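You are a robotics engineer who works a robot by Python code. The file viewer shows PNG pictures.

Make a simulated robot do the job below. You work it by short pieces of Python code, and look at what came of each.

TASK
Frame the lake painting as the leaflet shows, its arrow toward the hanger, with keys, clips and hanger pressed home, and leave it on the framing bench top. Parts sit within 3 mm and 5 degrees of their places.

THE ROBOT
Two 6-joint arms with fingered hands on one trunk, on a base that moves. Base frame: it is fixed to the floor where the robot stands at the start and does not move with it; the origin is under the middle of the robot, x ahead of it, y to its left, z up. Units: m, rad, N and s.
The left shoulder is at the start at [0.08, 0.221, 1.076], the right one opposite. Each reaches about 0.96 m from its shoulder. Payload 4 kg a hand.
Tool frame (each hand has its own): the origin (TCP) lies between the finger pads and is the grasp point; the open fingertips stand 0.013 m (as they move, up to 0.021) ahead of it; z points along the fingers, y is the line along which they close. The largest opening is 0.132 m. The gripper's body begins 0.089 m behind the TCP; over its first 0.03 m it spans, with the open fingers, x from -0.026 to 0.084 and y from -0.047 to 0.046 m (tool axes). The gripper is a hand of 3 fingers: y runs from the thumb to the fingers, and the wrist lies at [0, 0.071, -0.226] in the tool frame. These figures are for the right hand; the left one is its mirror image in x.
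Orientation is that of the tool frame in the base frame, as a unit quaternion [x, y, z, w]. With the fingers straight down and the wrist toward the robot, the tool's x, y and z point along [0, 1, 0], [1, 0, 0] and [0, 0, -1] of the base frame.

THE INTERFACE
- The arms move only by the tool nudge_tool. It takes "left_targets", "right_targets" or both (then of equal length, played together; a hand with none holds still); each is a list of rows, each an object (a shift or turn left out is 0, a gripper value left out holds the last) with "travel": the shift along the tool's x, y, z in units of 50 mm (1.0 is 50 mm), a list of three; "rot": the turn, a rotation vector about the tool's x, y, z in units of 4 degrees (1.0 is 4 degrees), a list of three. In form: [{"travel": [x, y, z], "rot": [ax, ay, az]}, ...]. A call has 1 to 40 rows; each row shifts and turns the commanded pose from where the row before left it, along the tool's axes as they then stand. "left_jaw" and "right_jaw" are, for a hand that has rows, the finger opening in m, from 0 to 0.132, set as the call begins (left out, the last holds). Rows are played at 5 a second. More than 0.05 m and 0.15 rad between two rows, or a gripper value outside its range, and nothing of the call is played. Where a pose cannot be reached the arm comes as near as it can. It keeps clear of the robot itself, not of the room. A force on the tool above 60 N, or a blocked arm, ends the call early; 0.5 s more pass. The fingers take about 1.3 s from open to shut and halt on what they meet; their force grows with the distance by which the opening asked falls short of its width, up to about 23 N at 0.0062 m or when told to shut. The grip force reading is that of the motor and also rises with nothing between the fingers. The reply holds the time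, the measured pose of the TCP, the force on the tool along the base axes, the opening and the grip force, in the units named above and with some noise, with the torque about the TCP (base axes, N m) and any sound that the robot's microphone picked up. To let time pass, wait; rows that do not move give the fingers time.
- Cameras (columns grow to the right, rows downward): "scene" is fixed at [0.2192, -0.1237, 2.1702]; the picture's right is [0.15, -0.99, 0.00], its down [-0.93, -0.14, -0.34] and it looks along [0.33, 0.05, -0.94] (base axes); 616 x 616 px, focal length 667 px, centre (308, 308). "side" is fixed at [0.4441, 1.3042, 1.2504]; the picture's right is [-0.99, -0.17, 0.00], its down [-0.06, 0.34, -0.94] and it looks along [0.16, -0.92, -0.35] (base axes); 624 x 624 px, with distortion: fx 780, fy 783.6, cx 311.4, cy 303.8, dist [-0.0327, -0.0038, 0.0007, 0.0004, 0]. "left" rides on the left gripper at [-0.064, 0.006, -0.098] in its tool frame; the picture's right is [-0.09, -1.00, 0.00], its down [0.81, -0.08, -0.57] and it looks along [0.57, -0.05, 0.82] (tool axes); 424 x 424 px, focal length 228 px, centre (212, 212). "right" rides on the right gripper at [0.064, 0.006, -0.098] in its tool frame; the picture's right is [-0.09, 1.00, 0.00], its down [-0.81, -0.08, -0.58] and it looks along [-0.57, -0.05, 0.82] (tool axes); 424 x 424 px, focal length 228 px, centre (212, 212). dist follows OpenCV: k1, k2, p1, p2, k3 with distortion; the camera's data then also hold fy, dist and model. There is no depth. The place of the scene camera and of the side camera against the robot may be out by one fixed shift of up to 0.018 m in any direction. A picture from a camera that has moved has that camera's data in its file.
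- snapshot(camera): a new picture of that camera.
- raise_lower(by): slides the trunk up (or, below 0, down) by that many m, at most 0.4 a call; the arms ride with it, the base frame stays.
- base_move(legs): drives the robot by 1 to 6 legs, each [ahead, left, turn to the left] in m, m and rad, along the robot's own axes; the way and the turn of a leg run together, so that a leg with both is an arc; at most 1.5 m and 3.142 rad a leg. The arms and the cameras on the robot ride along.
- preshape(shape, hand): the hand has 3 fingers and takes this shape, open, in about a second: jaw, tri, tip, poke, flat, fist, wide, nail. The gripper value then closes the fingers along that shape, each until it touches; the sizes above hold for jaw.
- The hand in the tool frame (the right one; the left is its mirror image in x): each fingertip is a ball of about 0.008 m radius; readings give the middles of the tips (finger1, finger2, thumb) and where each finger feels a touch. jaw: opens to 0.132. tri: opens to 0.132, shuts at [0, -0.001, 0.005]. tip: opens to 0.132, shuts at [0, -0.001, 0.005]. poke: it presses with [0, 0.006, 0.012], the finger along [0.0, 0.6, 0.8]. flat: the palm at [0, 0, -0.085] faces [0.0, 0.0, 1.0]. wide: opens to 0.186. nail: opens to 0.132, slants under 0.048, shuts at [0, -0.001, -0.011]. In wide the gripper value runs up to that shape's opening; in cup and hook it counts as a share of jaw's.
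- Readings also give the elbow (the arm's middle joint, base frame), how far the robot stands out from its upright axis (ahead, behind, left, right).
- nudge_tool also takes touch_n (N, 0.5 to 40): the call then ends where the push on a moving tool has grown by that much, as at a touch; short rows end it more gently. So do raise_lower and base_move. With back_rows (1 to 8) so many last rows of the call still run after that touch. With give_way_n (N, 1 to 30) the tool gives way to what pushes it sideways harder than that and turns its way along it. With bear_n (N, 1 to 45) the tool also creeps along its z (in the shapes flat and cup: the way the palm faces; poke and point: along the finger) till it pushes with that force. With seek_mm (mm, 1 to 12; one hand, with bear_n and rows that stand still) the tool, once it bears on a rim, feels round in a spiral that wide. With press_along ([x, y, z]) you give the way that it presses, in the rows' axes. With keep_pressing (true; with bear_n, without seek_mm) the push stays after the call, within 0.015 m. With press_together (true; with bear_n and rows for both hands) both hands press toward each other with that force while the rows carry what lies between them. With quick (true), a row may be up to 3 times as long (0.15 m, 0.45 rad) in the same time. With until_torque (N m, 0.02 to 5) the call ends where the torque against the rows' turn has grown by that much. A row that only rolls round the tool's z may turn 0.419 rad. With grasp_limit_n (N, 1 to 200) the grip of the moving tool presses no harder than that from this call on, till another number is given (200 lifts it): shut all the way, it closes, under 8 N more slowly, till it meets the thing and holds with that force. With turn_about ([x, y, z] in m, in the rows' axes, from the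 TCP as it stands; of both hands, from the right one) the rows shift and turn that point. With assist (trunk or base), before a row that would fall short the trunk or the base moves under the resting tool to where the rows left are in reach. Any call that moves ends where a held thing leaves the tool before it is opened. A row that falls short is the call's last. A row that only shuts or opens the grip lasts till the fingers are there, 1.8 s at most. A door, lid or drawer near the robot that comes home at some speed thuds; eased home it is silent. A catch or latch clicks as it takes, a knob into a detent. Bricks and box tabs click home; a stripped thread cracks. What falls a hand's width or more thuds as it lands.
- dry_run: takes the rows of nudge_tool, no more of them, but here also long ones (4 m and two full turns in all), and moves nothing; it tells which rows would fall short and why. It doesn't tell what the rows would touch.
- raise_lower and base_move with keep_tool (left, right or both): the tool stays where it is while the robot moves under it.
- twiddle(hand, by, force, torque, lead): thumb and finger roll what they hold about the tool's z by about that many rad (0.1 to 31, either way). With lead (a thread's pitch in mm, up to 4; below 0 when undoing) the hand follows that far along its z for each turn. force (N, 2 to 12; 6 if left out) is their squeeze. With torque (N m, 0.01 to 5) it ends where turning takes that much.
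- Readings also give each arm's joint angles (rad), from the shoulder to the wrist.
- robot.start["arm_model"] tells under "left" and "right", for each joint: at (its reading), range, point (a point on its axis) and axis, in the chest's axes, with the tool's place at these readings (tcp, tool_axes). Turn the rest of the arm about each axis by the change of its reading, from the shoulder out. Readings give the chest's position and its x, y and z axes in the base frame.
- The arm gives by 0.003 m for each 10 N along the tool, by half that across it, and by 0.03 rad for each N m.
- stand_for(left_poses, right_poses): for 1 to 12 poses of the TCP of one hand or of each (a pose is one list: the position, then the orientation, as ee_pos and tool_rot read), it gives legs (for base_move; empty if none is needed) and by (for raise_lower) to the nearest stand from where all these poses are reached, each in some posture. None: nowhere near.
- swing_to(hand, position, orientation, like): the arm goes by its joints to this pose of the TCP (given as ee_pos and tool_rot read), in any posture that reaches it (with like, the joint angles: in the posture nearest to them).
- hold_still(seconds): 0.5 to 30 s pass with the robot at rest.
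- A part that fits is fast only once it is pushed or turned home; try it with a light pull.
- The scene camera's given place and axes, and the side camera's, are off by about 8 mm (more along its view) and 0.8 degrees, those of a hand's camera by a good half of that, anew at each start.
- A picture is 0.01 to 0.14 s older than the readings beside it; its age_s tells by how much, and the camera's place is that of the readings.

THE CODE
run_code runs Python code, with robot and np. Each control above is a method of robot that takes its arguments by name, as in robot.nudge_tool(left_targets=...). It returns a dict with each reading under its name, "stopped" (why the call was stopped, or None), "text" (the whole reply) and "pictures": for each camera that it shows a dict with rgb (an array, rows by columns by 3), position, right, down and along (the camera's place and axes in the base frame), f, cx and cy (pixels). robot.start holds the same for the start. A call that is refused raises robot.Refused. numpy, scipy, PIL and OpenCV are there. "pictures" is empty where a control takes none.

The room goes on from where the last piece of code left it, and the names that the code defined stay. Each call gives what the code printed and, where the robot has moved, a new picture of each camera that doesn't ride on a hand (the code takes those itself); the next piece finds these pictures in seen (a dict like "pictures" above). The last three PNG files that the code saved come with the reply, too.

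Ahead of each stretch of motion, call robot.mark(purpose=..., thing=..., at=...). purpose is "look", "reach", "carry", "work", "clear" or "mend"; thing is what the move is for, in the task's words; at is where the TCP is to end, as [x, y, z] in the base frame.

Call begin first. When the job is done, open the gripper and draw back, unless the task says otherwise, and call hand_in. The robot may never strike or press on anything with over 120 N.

Request:
begin()

```text
The code runs in /workdir/runs/start0.
time: 0.0
left_ee_pos: [0.5738, 0.4023, 0.5298]
left_tool_rot: [0.686, 0.685, 0.224, 0.104]
left_wrist_force: [-0.3, 0.0, 0.3]
left_torque: [-0.01, 0.03, 0.0]
left_width: 0.1319
left_finger_force: 0.1
left_shape: jaw
left_fingertips: [[-0.0122, 0.0746, 0.005], [0.0114, 0.0739, 0.0051], [0.0005, -0.0754, 0.0032]]
left_joint angles: [0.3, 0.258, 0.0, 1.536, -0.23, -1.962, -0.311]
left_elbow: [0.2053, 0.2613, 0.7246]
right_ee_pos: [0.265, -0.2121, 1.1316]
right_tool_rot: [0.708, 0.707, -0.001, -0.001]
right_wrist_force: [-0.2, 0.2, -0.2]
right_torque: [0.0, -0.01, 0.01]
right_width: 0.1318
right_finger_force: 0.0
right_shape: jaw
right_fingertips: [[0.0114, 0.0739, 0.0053], [-0.0123, 0.0738, 0.005], [0.0, -0.0751, 0.0043]]
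right_joint angles: [-0.031, 1.363, 0.0, 2.251, -0.023, 1.972, 0.016]
right_elbow: [0.4531, -0.2066, 1.0364]
trunk travel left (down, up): [-0.328, 0.512]
robot x, y, heading: [-0.0073, 0.0025, 0.004]
stands out: [0.654, 0.29, 0.424, 0.294]
chest position: [0.0027, 0.0007, 1.0768]
chest axes: [[1.0, 0.0, -0.0028], [0.0, 1.0, -0.0004], [0.0028, 0.0004, 1.0]]
at 0 s; pictures: scene, side
```

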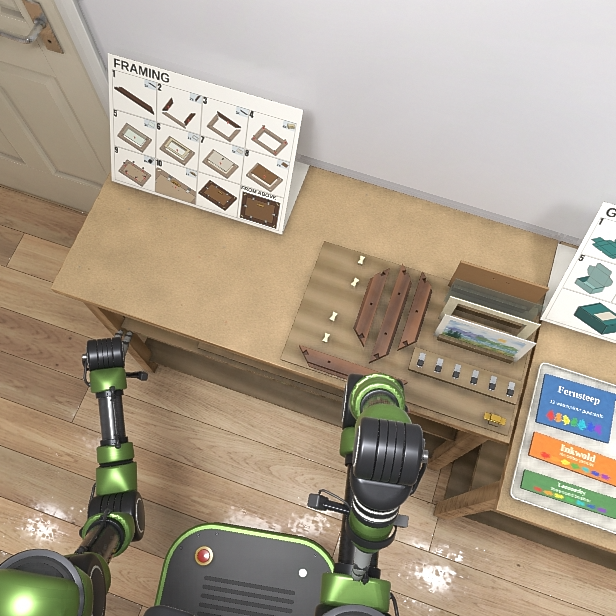

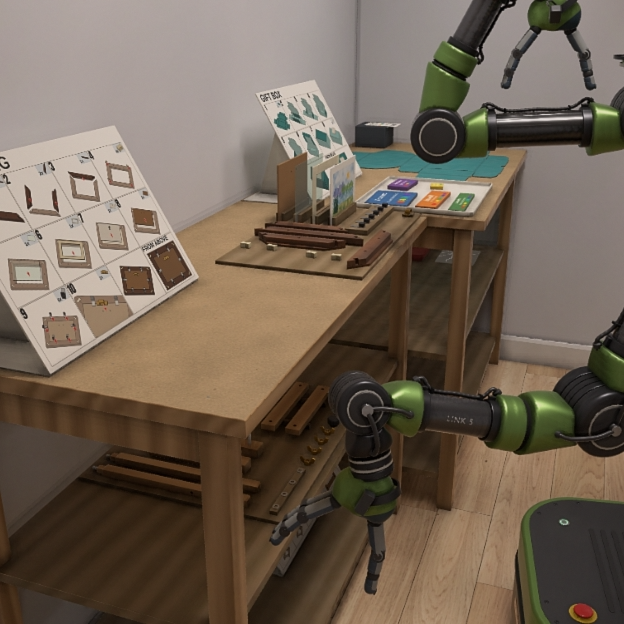

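```python
import numpy as np, cv2, json
from PIL import Image
print(robot.start.keys())
for k,v in robot.start.items():
    if k not in ('pictures','text'): print(k, v)
for k,p in robot.start['pictures'].items():
    print(k, {a:(b if a!='rgb' else b.shape) for a,b in p.items()})
def crop(p,box,s,name):
    im=Image.fromarray(p['rgb'] if isinstance(p,dict) else p).crop(box)
    im=im.resize((int(im.width*s),int(im.height*s)),Image.LANCZOS); im.save(name)
P0=robot.start['pictures']
crop(P0['scene'],(95,45,315,240),6,'a.png')
crop(P0['scene'],(270,230,560,450),5,'b.png')
crop(P0['side'],(0,115,210,380),5,'c.png')
```

```text
dict_keys(['stopped', 'text', 'time', 'left_ee_pos', 'left_tool_rot', 'left_wrist_force', 'left_torque', 'left_width', 'left_finger_force', 'left_shape', 'left_fingertips', 'left_joint angles', 'left_elbow', 'right_ee_pos', 'right_tool_rot', 'right_wrist_force', 'right_torque', 'right_width', 'right_finger_force', 'right_shape', 'right_fingertips', 'right_joint angles', 'right_elbow', 'trunk travel left (down, up)', 'robot x, y, heading', 'stands out', 'chest position', 'chest axes', 'pictures', 'arm_model'])
stopped None
time 0.0
left_ee_pos [0.5738, 0.4023, 0.5298]
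left_tool_rot [0.686, 0.685, 0.224, 0.104]
left_wrist_force [-0.3, 0.0, 0.3]
left_torque [-0.01, 0.03, 0.0]
left_width 0.1319
left_finger_force 0.1
left_shape jaw
left_fingertips [[-0.0122, 0.0746, 0.005], [0.0114, 0.0739, 0.0051], [0.0005, -0.0754, 0.0032]]
left_joint angles [0.3, 0.258, 0.0, 1.536, -0.23, -1.962, -0.311]
left_elbow [0.2053, 0.2613, 0.7246]
right_ee_pos [0.265, -0.2121, 1.1316]
right_tool_rot [0.708, 0.707, -0.001, -0.001]
right_wrist_force [-0.2, 0.2, -0.2]
right_torque [0.0, -0.01, 0.01]
right_width 0.1318
right_finger_force 0.0
right_shape jaw
right_fingertips [[0.0114, 0.0739, 0.0053], [-0.0123, 0.0738, 0.005], [0.0, -0.0751, 0.0043]]
right_joint angles [-0.031, 1.363, 0.0, 2.251, -0.023, 1.972, 0.016]
right_elbow [0.4531, -0.2066, 1.0364]
trunk travel left (down, up) [-0.328, 0.512]
robot x, y, heading [-0.0073, 0.0025, 0.004]
stands out [0.654, 0.29, 0.424, 0.294]
chest position [0.0027, 0.0007, 1.0768]
chest axes [[1.0, 0.0, -0.0028], [0.0, 1.0, -0.0004], [0.0028, 0.0004, 1.0]]
arm_model {'left': {'at': [0.29985, 0.25813, 0.0, 1.53676, -0.23073, -1.96192, -0.31137], 'range': [[-1.8675, 1.8675], [-1.15192, 2.16421], [0.0, 0.0], [0.03491, 2.56563], [-2.86234, 2.86234], [-2.00713, 2.00713], [-3.00197, 3.00197]], 'point': [[0.0767, 0.2204, 0.104], [0.077, 0.2204, 0.0004], [0.1047, 0.2289, -0.1083], [0.2045, 0.2597, -0.3521], [0.3145, 0.2937, -0.3645], [0.531, 0.3606, -0.3122], [0.5153, 0.3712, -0.3796]], 'axis': [[-0.0028, -0.0004, 1.0], [0.2953, -0.9554, 0.0005], [0.0, 0.0, 0.0], [0.2953, -0.9554, 0.0005], [-0.9309, -0.2879, -0.2248], [0.3367, -0.915, -0.2224], [0.2239, -0.1516, 0.9627]], 'slides': [False, False, False, False, False, False, False], 'tcp': [0.5706, 0.4006, -0.5418], 'tool_axes': [[-0.0402, 0.9855, 0.1646], [0.8899, -0.0396, 0.4545],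 [0.4544, 0.1647, -0.8754]]}, 'right': {'at': [-0.03159, 1.3638, 0.0, 2.25078, -0.02199, 1.9724, 0.01553], 'range': [[-1.8675, 1.8675], [-1.15192, 2.16421], [0.0, 0.0], [0.03491, 2.56563], [-2.86234, 2.86234], [-2.00713, 2.00713], [-3.00197, 3.00197]], 'point': [[0.0767, -0.2213, 0.1039], [0.077, -0.2212, 0.0003], [0.1871, -0.2178, -0.0225], [0.4517, -0.2094, -0.0386], [0.4353, -0.2099, 0.0761], [0.3289, -0.2134, 0.2828], [0.2841, -0.2133, 0.229]], 'axis': [[0.0028, 0.0004, -1.0], [0.0316, -0.9995, -0.0003], [0.0, 0.0, 0.0], [0.0316, -0.9995, -0.0003], [-0.4577, -0.0147, 0.889], [0.012, -0.9999, -0.0104], [-0.6394, 0.0003, -0.7689]], 'slides': [False, False, False, False, False, False, False], 'tcp': [0.2592, -0.2133, 0.0569], 'tool_axes': [[-0.0001, 1.0, 0.0004], [1.0, 0.0001, 0.0045], [0.0045, 0.0004, -1.0]]}}
scene {'position': array([ 0.2192, -0.1237,  2.1702]), 'right': array([ 0.1497, -0.9887,  0.    ]), 'down': array([-0.9311, -0.1409, -0.3364]), 'along': array([ 0.3326,  0.0503, -0.9417]), 'f': 666.8, 'cx': 308.0, 'cy': 308.0, 'age_s': 0.095, 'rgb': (616, 616, 3)}
right {'position': array([ 0.2702, -0.1493,  1.2265]), 'right': array([ 9.959e-01, -9.100e-02,  2.000e-04]), 'down': array([-0.0746, -0.8144,  0.5754]), 'along': array([-0.0522, -0.573 , -0.8179]), 'f': 227.9, 'cx': 212.0, 'cy': 212.0, 'age_s': 0.046, 'rgb': (424, 424, 3)}
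left {'position': array([0.537 , 0.3216, 0.6079]), 'right': array([-0.8848, -0.0522, -0.463 ]), 'down': array([-0.3585,  0.711 ,  0.6049]), 'along': array([ 0.2977,  0.7012, -0.6477]), 'f': 227.9, 'cx': 212.0, 'cy': 212.0, 'age_s': 0.05, 'rgb': (424, 424, 3)}
side {'position': array([0.4441, 1.3042, 1.2504]), 'right': array([-0.9856, -0.1689,  0.    ]), 'down': array([-0.0589,  0.3438, -0.9372]), 'along': array([ 0.1583, -0.9237, -0.3488]), 'f': 780.0, 'cx': 311.4, 'cy': 303.8, 'fy': 783.6, 'dist': array([-0.0327, -0.0038,  0.0007,  0.0004,  0.    ]), 'model': 'radial', 'age_s': 0.105, 'rgb': (624, 624, 3)}
at 0 s; pictures: a.png, b.png, c.png
```

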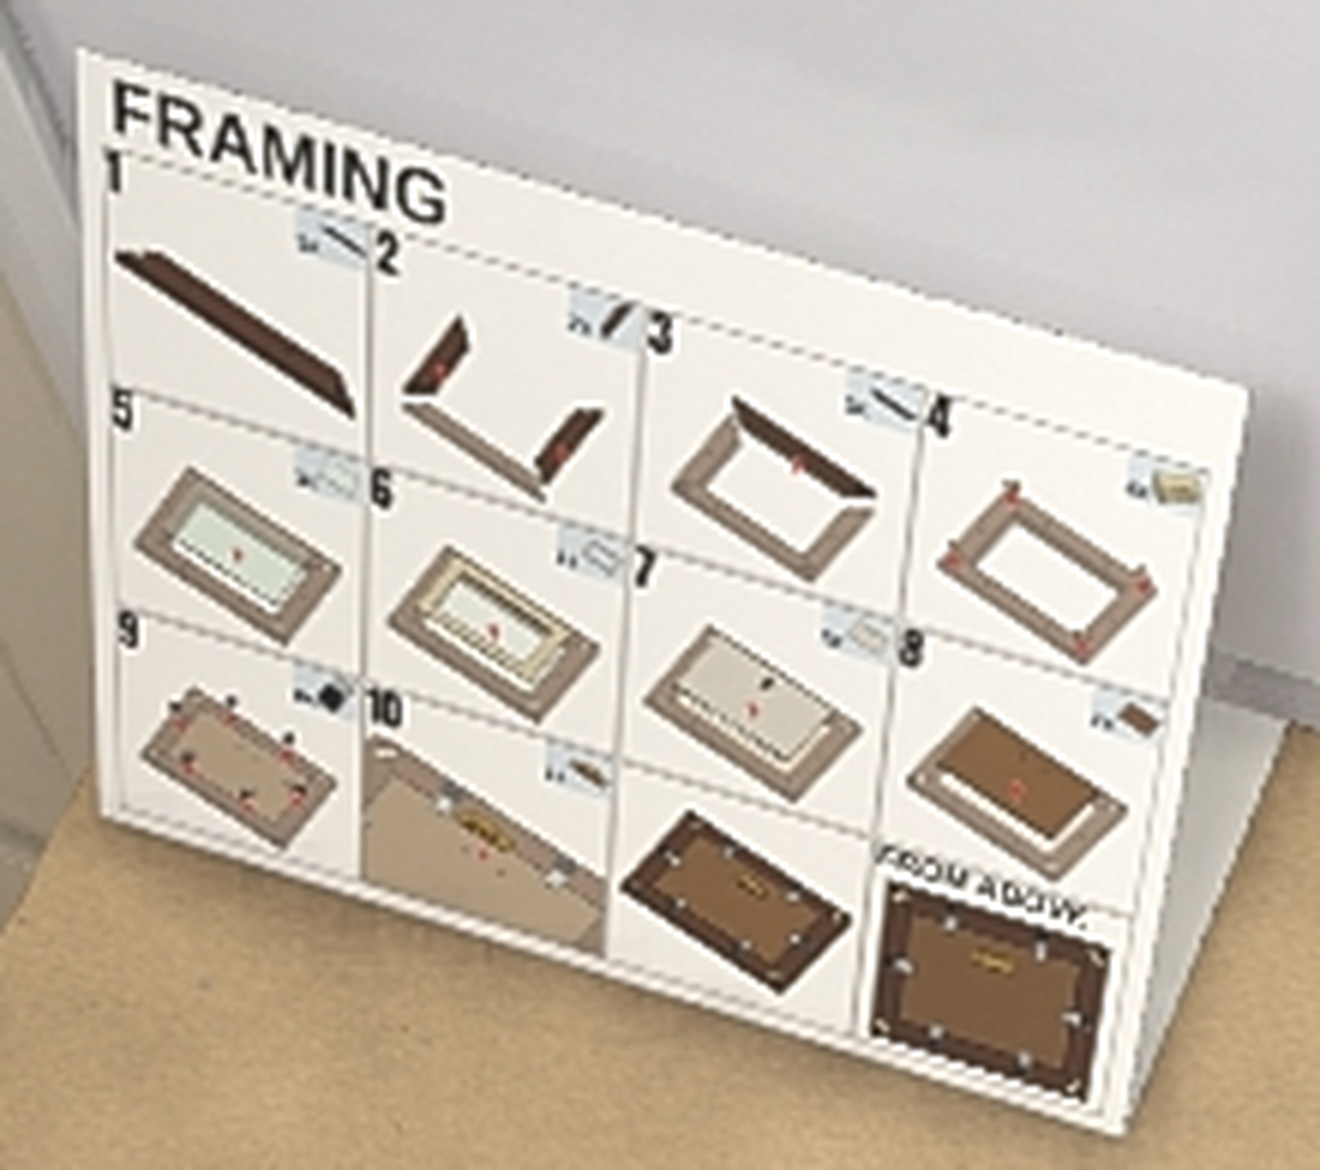

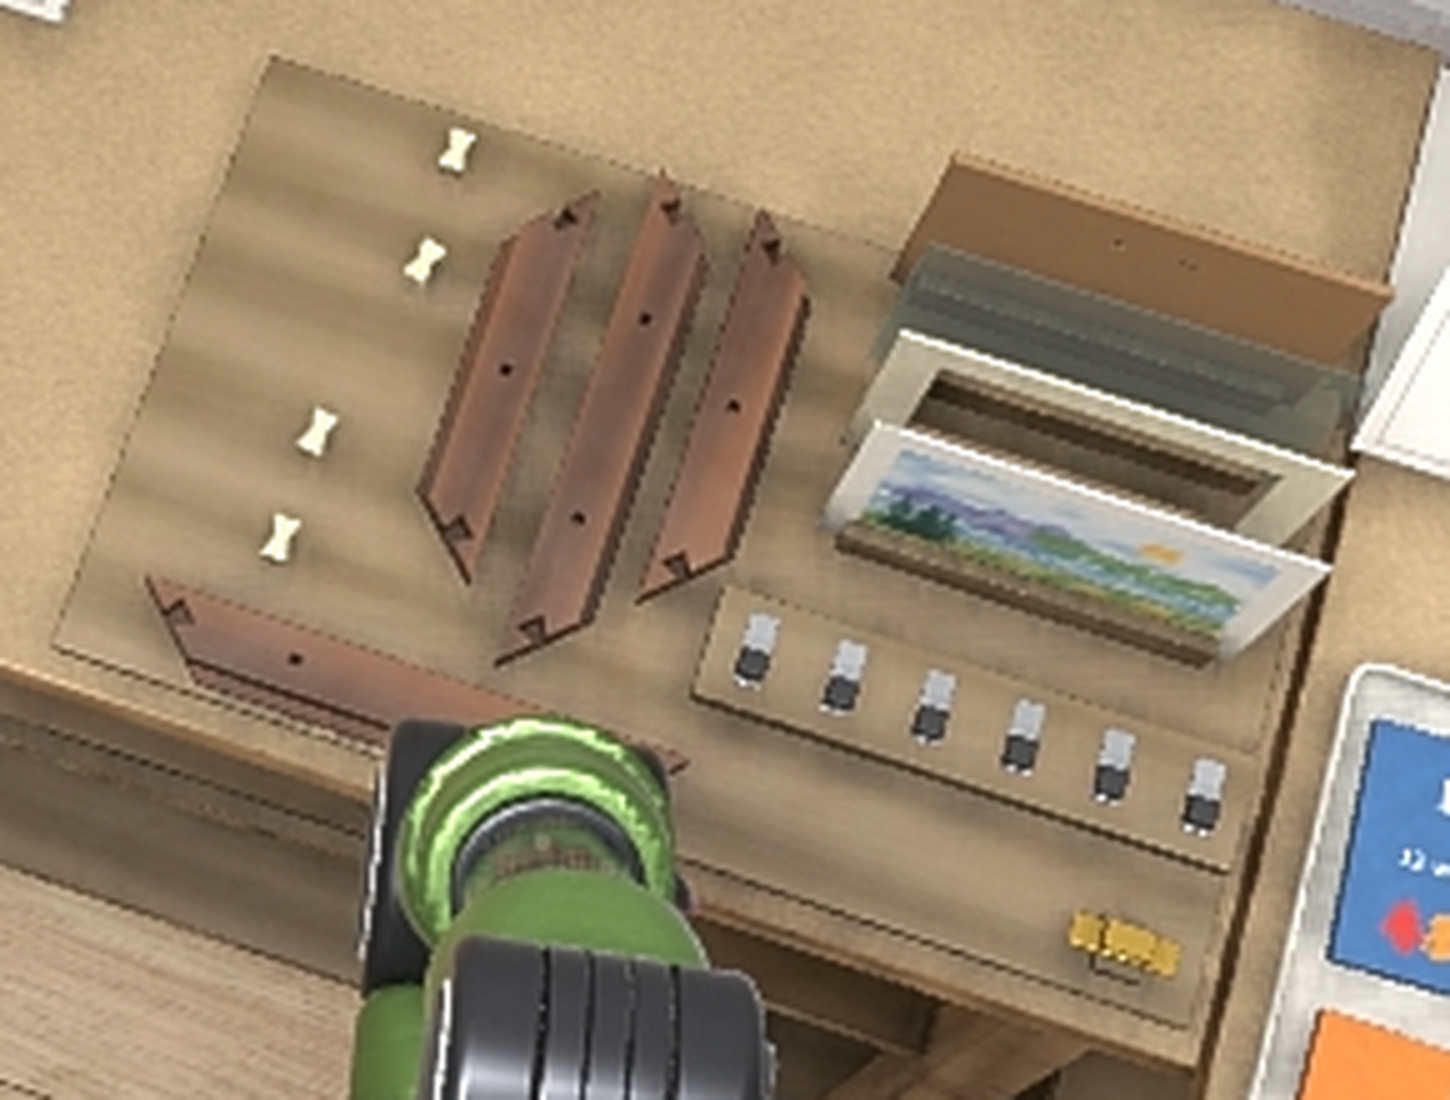

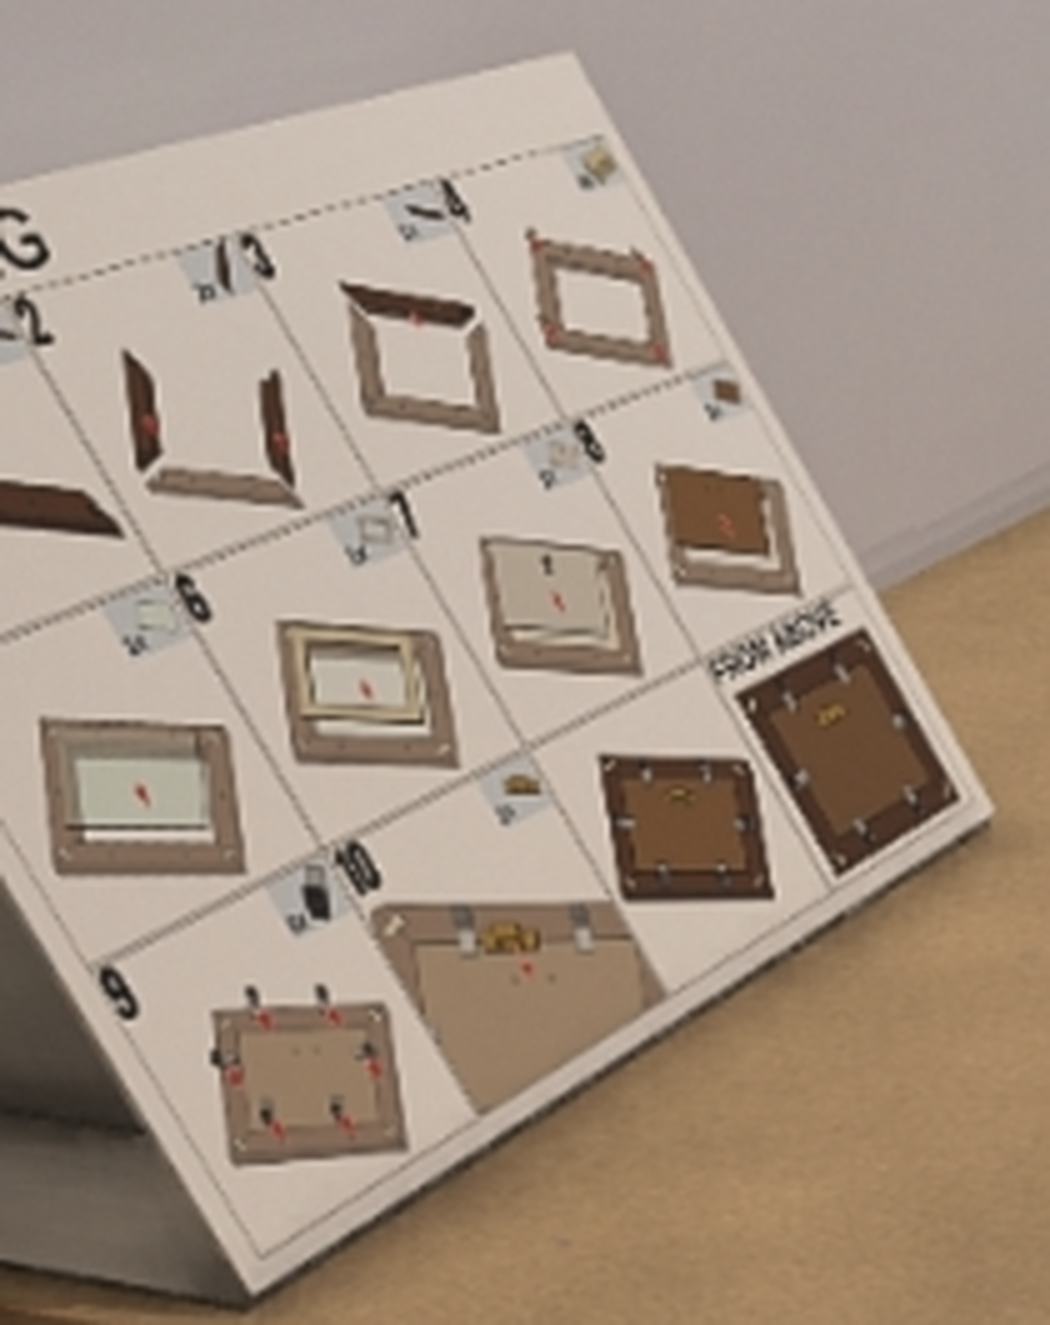

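```python
from scipy.spatial.transform import Rotation as Rot
import time
r=robot.snapshot(camera='scene'); print(r.keys(), r['pictures'].keys(), r['time'])
def snap(cam,n=1):
    ps=[robot.snapshot(camera=cam)['pictures'][cam] for i in range(n)]
    p=dict(ps[-1]); p['rgb']=np.clip(np.mean([q['rgb'].astype(float) for q in ps],0)+.5,0,255).astype(np.uint8)
    for k in ('position','right','down','along'): p[k]=np.mean([q[k] for q in ps],0)
    return p
S0=snap('scene',6); D0=snap('side',6)
crop(D0,(200,130,440,290),6,'a.png')
im=np.hstack([P0['left']['rgb'],P0['right']['rgb']]); crop(im,(0,0,848,424),1.7,'b.png')
crop(D0,(60,330,400,600),4,'c.png')
print(robot.snapshot(camera='scene')['time'])
```

```text
Traceback (most recent call last):
  File "code2", line 4, in <module>
    r=robot.snapshot(camera='scene'); print(r.keys(), r['pictures'].keys(), r['time'])
                                                                            ~^^^^^^^^
KeyError: 'time'
at 0 s; pictures: none, as the robot has not moved
```

```python
print(r.keys(), r.get('text'))
def snap(cam,n=1):
    ps=[robot.snapshot(camera=cam)['pictures'][cam] for i in range(n)]
    p=dict(ps[-1]); p['rgb']=np.clip(np.mean([q['rgb'].astype(float) for q in ps],0)+.5,0,255).astype(np.uint8)
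    for k in ('position','right','down','along'): p[k]=np.mean([q[k] for q in ps],0)
    return p
t=time.time()
S0=snap('scene',4); D0=snap('side',4)
print(time.time()-t)
crop(D0,(200,130,440,290),6,'a.png')
im=np.hstack([P0['left']['rgb'],P0['right']['rgb']]); crop(im,(0,0,848,424),1.7,'b.png')
crop(D0,(60,330,400,600),4,'c.png')
```

```text
dict_keys(['stopped', 'text', 'taken', 'pictures']) taken
5.654922962188721
at 0 s; pictures: a.png, b.png, c.png
```

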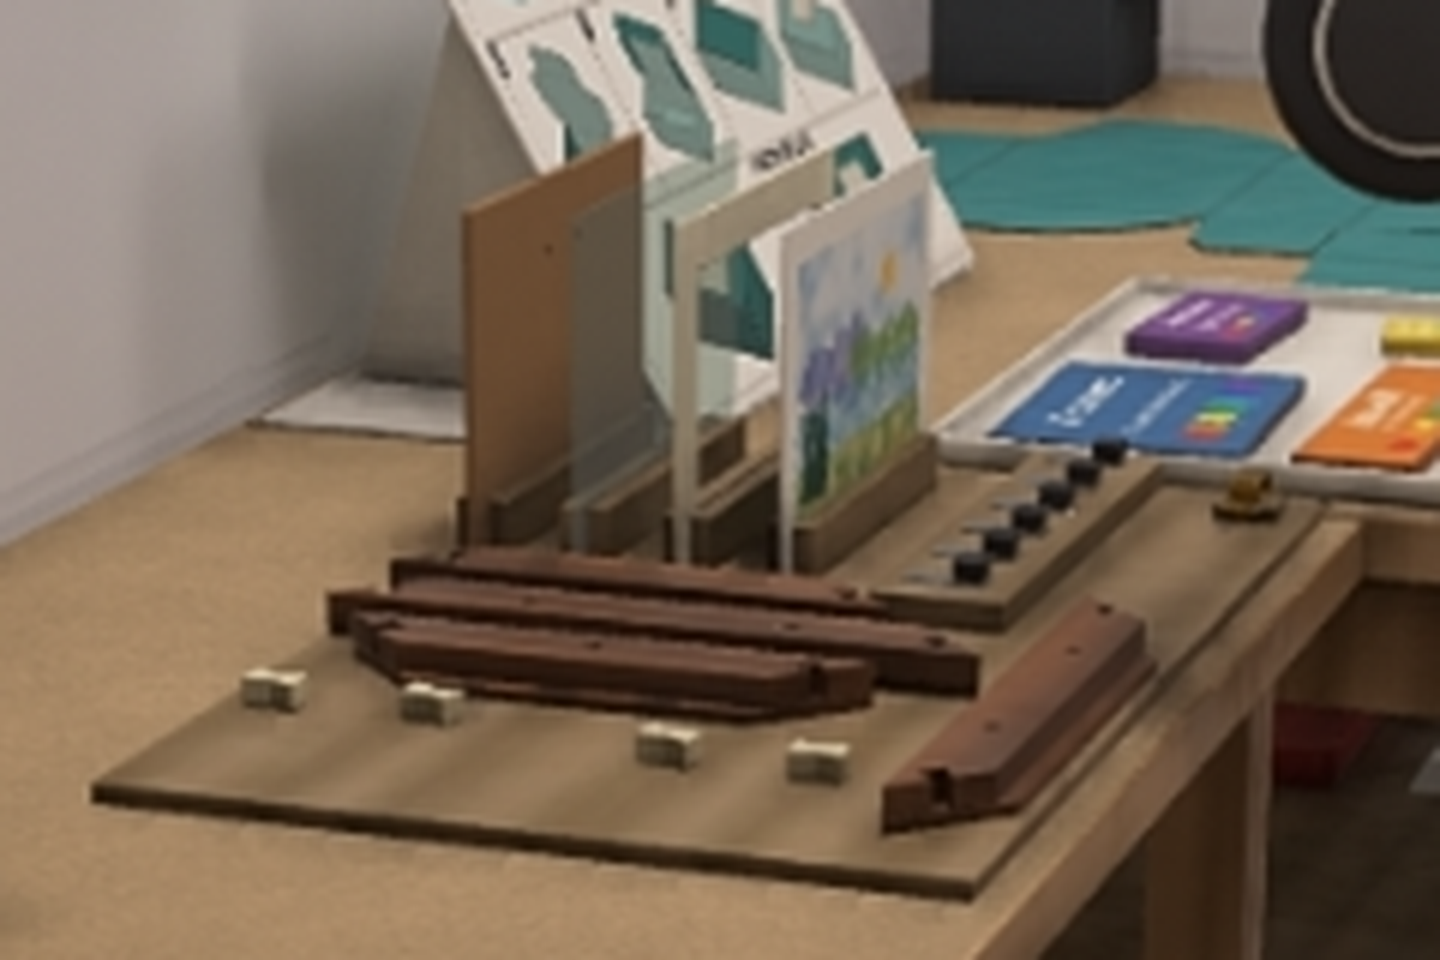

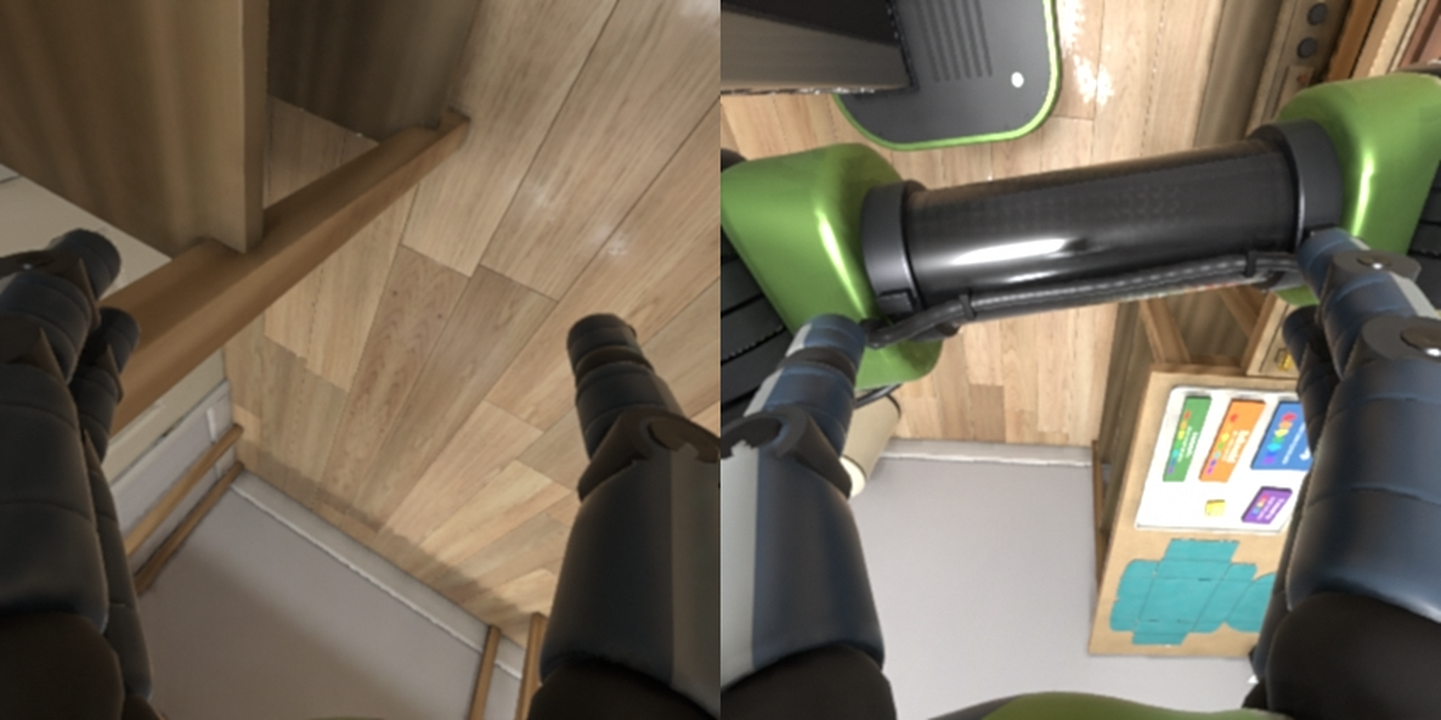

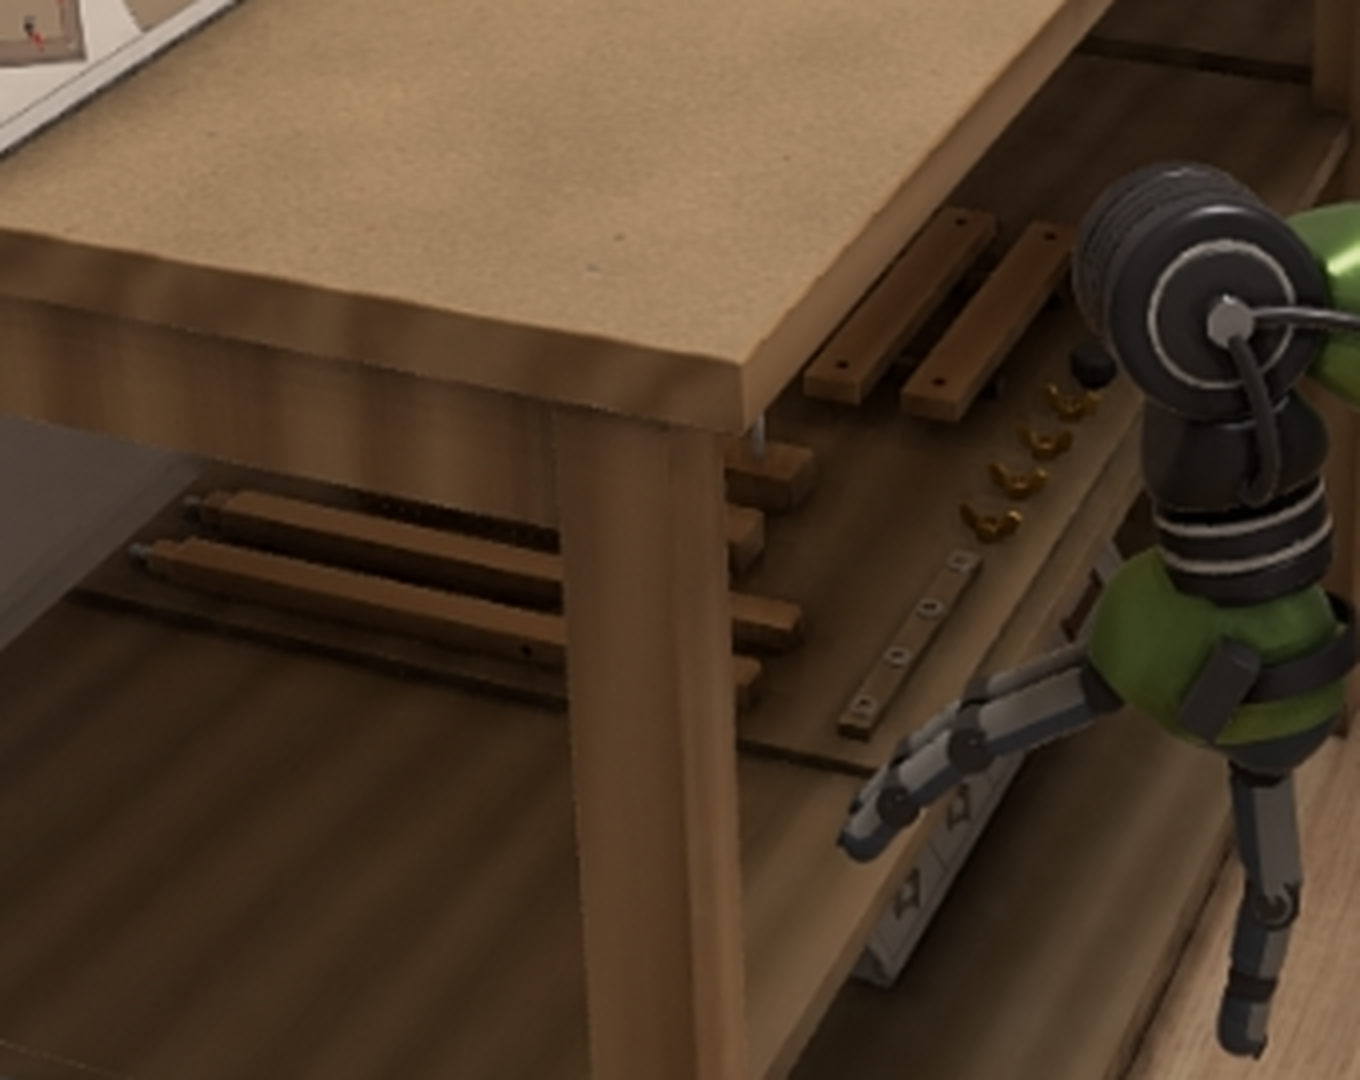

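```python
np.set_printoptions(precision=4,suppress=True,linewidth=160)
def ray(p,uv):
    u,v=uv
    x=(u-p['cx'])/p['f']; y=(v-p['cy'])/p.get('fy',p['f'])
    if 'dist' in p:
        q=cv2.undistortPoints(np.array([[[x,y]]],float),np.eye(3),np.array(p['dist'],float))[0,0]; x,y=q
    d=np.array(p['along'])+x*np.array(p['right'])+y*np.array(p['down'])
    return np.array(p['position'],float), d/np.linalg.norm(d)
def proj(p,X):
    X=np.atleast_2d(X)-p['position']
    z=X@p['along']; x=X@p['right']/z; y=X@p['down']/z
    if 'dist' in p:
        k1,k2,p1,p2,k3=p['dist']; r2=x*x+y*y; s=1+k1*r2+k2*r2*r2+k3*r2**3
        x,y=x*s+2*p1*x*y+p2*(r2+2*x*x), y*s+p1*(r2+2*y*y)+2*p2*x*y
    return np.stack([p['cx']+p['f']*x,p['cy']+p.get('fy',p['f'])*y],-1).squeeze()
def onz(p,uv,z):
    o,d=ray(p,uv); return o+d*(z-o[2])/d[2]
def tri(*obs):
    A=np.zeros((3,3));b=np.zeros(3);rs=[]
    for p,uv in obs:
        o,d=ray(p,uv);M=np.eye(3)-np.outer(d,d);A+=M;b+=M@o;rs.append((o,M))
    X=np.linalg.solve(A,b); return X,[float(np.linalg.norm(M@(X-o))) for o,M in rs]
sc=lambda x,y:(270+x/5,230+y/5)
sd=lambda x,y:(200+x/6,130+y/6)
pts={'trayFL':(sc(273,57),sd(93,787)),'trayNL':(sc(52,648),sd(972,882)),'trayNR':(sc(1186,1027),sd(1325,503)),
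'key1':(sc(457,150),sd(275,677)),'key2':(sc(425,261),sd(432,691)),'key3':(sc(318,431),sd(668,733)),'key4':(sc(280,537),sd(818,748)),
'holeS1':(sc(506,370),sd(593,645)),'holeL1a':(sc(645,319),sd(530,601)),'holeL1b':(sc(579,518),sd(792,627)),'holeL2a':(sc(295,659),sd(992,727)),
'L2tip':(sc(147,577),sd(883,790)),'L1tipN':(sc(497,660),sd(978,657)),'L1tipF':(sc(663,172),sd(329,594)),
'backTL':(sc(954,157),sd(467,212)),'backTR':(sc(1392,290),sd(641,133)),
'matTL':(sc(903,332),sd(678,222)),'matTR':(sc(1353,473),sd(833,148)),
'pTL':(sc(878,423),sd(783,232)),'pTR':(sc(1331,569),sd(930,152)),
'clip1':(sc(752,665),sd(971,560)),'clip6':(sc(1203,810),sd(1110,443)),'hanger':(sc(1127,943),sd(1250,482)),
'benchNL':((52.5,289),(60+742/4,330+364/4))}
for k,(a,b) in pts.items(): print(k,*tri((S0,a),(D0,b)))
```

```text
trayFL [ 0.8635 -0.064   0.8082] [0.0003925575680223863, 0.00039255756802233715]
trayNL [ 0.5774 -0.0108  0.8101] [0.0006655146497337816, 0.0006655146497340096]
trayNR [ 0.4906 -0.4912  0.8115] [0.0020142230321144867, 0.002014223032114367]
key1 [ 0.8253 -0.1511  0.8213] [0.0008919321079034053, 0.0008919321079034882]
key2 [ 0.7706 -0.1439  0.8213] [0.0006163367365329358, 0.0006163367365326746]
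key3 [ 0.6858 -0.1085  0.8217] [0.0005432002549882304, 0.0005432002549879289]
key4 [ 0.6363 -0.0992  0.8221] [0.0004695714890247221, 0.0004695714890249859]
holeS1 [ 0.7238 -0.1844  0.8278] [0.0011195482256873982, 0.0011195482256872557]
holeL1a [ 0.7566 -0.241   0.8264] [0.0011694420882484191, 0.0011694420882486871]
holeL1b [ 0.6624 -0.2229  0.8266] [0.0007531712498069331, 0.000753171249807103]
holeL2a [ 0.5829 -0.1129  0.8277] [0.0003523924684308603, 0.00035239246843088754]
L2tip [ 0.6091 -0.0465  0.826 ] [0.00028883965510464587, 0.00028883965510468127]
L1tipN [ 0.5958 -0.196   0.8267] [0.0008418638198038725, 0.0008418638198037677]
L1tipF [ 0.8278 -0.2416  0.8253] [0.0019150731626622396, 0.0019150731626624447]
backTL [ 0.7994 -0.3465  0.9408] [0.0016019221333904358, 0.001601922133390275]
backTR [ 0.7671 -0.5219  0.9415] [0.0010729410269258507, 0.0010729410269258162]
matTL [ 0.72   -0.3318  0.9425] [0.0011254030345963792, 0.0011254030345963948]
matTR [ 0.6888 -0.5098  0.9399] [0.0011634074225875888, 0.0011634074225874453]
pTL [ 0.6812 -0.3254  0.9414] [0.0012243704687004988, 0.001224370468700598]
pTR [ 0.6491 -0.5026  0.9405] [0.0020004824220116713, 0.002000482422011477]
clip1 [ 0.6089 -0.3003  0.8322] [0.0017203204478762905, 0.0017203204478764879]
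clip6 [ 0.5752 -0.4879  0.8326] [0.0014798289156669653, 0.001479828915667065]
hanger [ 0.5184 -0.4621  0.8255] [0.0022859063507193124, 0.0022859063507193102]
benchNL [0.6608 0.5127 0.7998] [0.0019754878940487683, 0.001975487894048936]
at 0 s; pictures: none, as the robot has not moved
```

```python
from PIL import ImageDraw
def rect(p,O,ex,ey,xr,yr,res,interp=cv2.INTER_CUBIC):
    # image right = ex, image down = ey
    xs=np.arange(xr[0],xr[1],res)+res/2; ys=np.arange(yr[0],yr[1],res)+res/2
    X,Y=np.meshgrid(xs,ys); W=np.array(O)+X[...,None]*np.array(ex)+Y[...,None]*np.array(ey)
    uv=proj(p,W.reshape(-1,3)).reshape(X.shape+(2,)).astype(np.float32)-0.5
    return cv2.remap(p['rgb'],uv[...,0],uv[...,1],interp)
def grid(im,xr,yr,res,step,col=(255,0,0),lab=1000):
    I=Image.fromarray(im).convert('RGBA'); L=Image.new('RGBA',I.size,(0,0,0,0)); d=ImageDraw.Draw(L)
    for x in np.arange(np.ceil(xr[0]/step),xr[1]/step)*step:
        u=(x-xr[0])/res; d.line([(u,0),(u,I.height)],fill=col+(70,)); d.text((u+2,2),'%d'%round(x*lab),fill=col+(255,))
    for y in np.arange(np.ceil(yr[0]/step),yr[1]/step)*step:
        v=(y-yr[0])/res; d.line([(0,v),(I.width,v)],fill=col+(70,)); d.text((2,v+2),'%d'%round(y*lab),fill=col+(255,))
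    return np.array(Image.alpha_composite(I,L).convert('RGB'))
th=np.radians(-10.3); eu=np.array([np.cos(th),np.sin(th),0]); ev=np.array([-np.sin(th),np.cos(th),0]); ez=np.array([0,0,1.])
xr=(-.7,.5); yr=(-1.15,-.5)
Image.fromarray(grid(rect(S0,[0,0,.80],-ev,-eu,xr,yr,.0008),xr,yr,.0008,.05)).save('a.png')
xr=(-.12,.44); yr=(-.9,-.55)
Image.fromarray(grid(rect(S0,[0,0,.827],-ev,-eu,xr,yr,.00035),xr,yr,.00035,.02)).save('b.png')
# leaflet
sa=lambda x,y:(95+x/6,45+y/6); sb=lambda x,y:(x/5,115+y/5)
TR,e1=tri((S0,sa(1247,388)),(D0,sb(572,50))); BR,e2=tri((S0,sa(1125,1135)),(D0,sb(992,812))); BL,e3=tri((S0,sa(100,818)),(D0,sb(250,1293)))
print(TR,BR,BL,e1,e2,e3)
ex=(BR-BL)/np.linalg.norm(BR-BL); ey=(BR-TR)/np.linalg.norm(BR-TR)
W=np.linalg.norm(BR-BL);H=np.linalg.norm(BR-TR);print(W,H)
a=rect(S0,BL,ex,ey,(0,W),(-H,0),.0003,cv2.INTER_LANCZOS4)
Image.fromarray(a).save('c.png')
```

```text
[1.0146 0.0068 1.0695] [0.8672 0.0326 0.8075] [0.9412 0.4477 0.8075] [0.0002167217423410623, 0.0002167217423409252] [0.00019351657275510823, 0.0001935165727550328] [0.00048208740894293894, 0.0004820874089428932]
0.42159749840380456 0.30167885269403955
at 0 s; pictures: a.png, b.png, c.png
```

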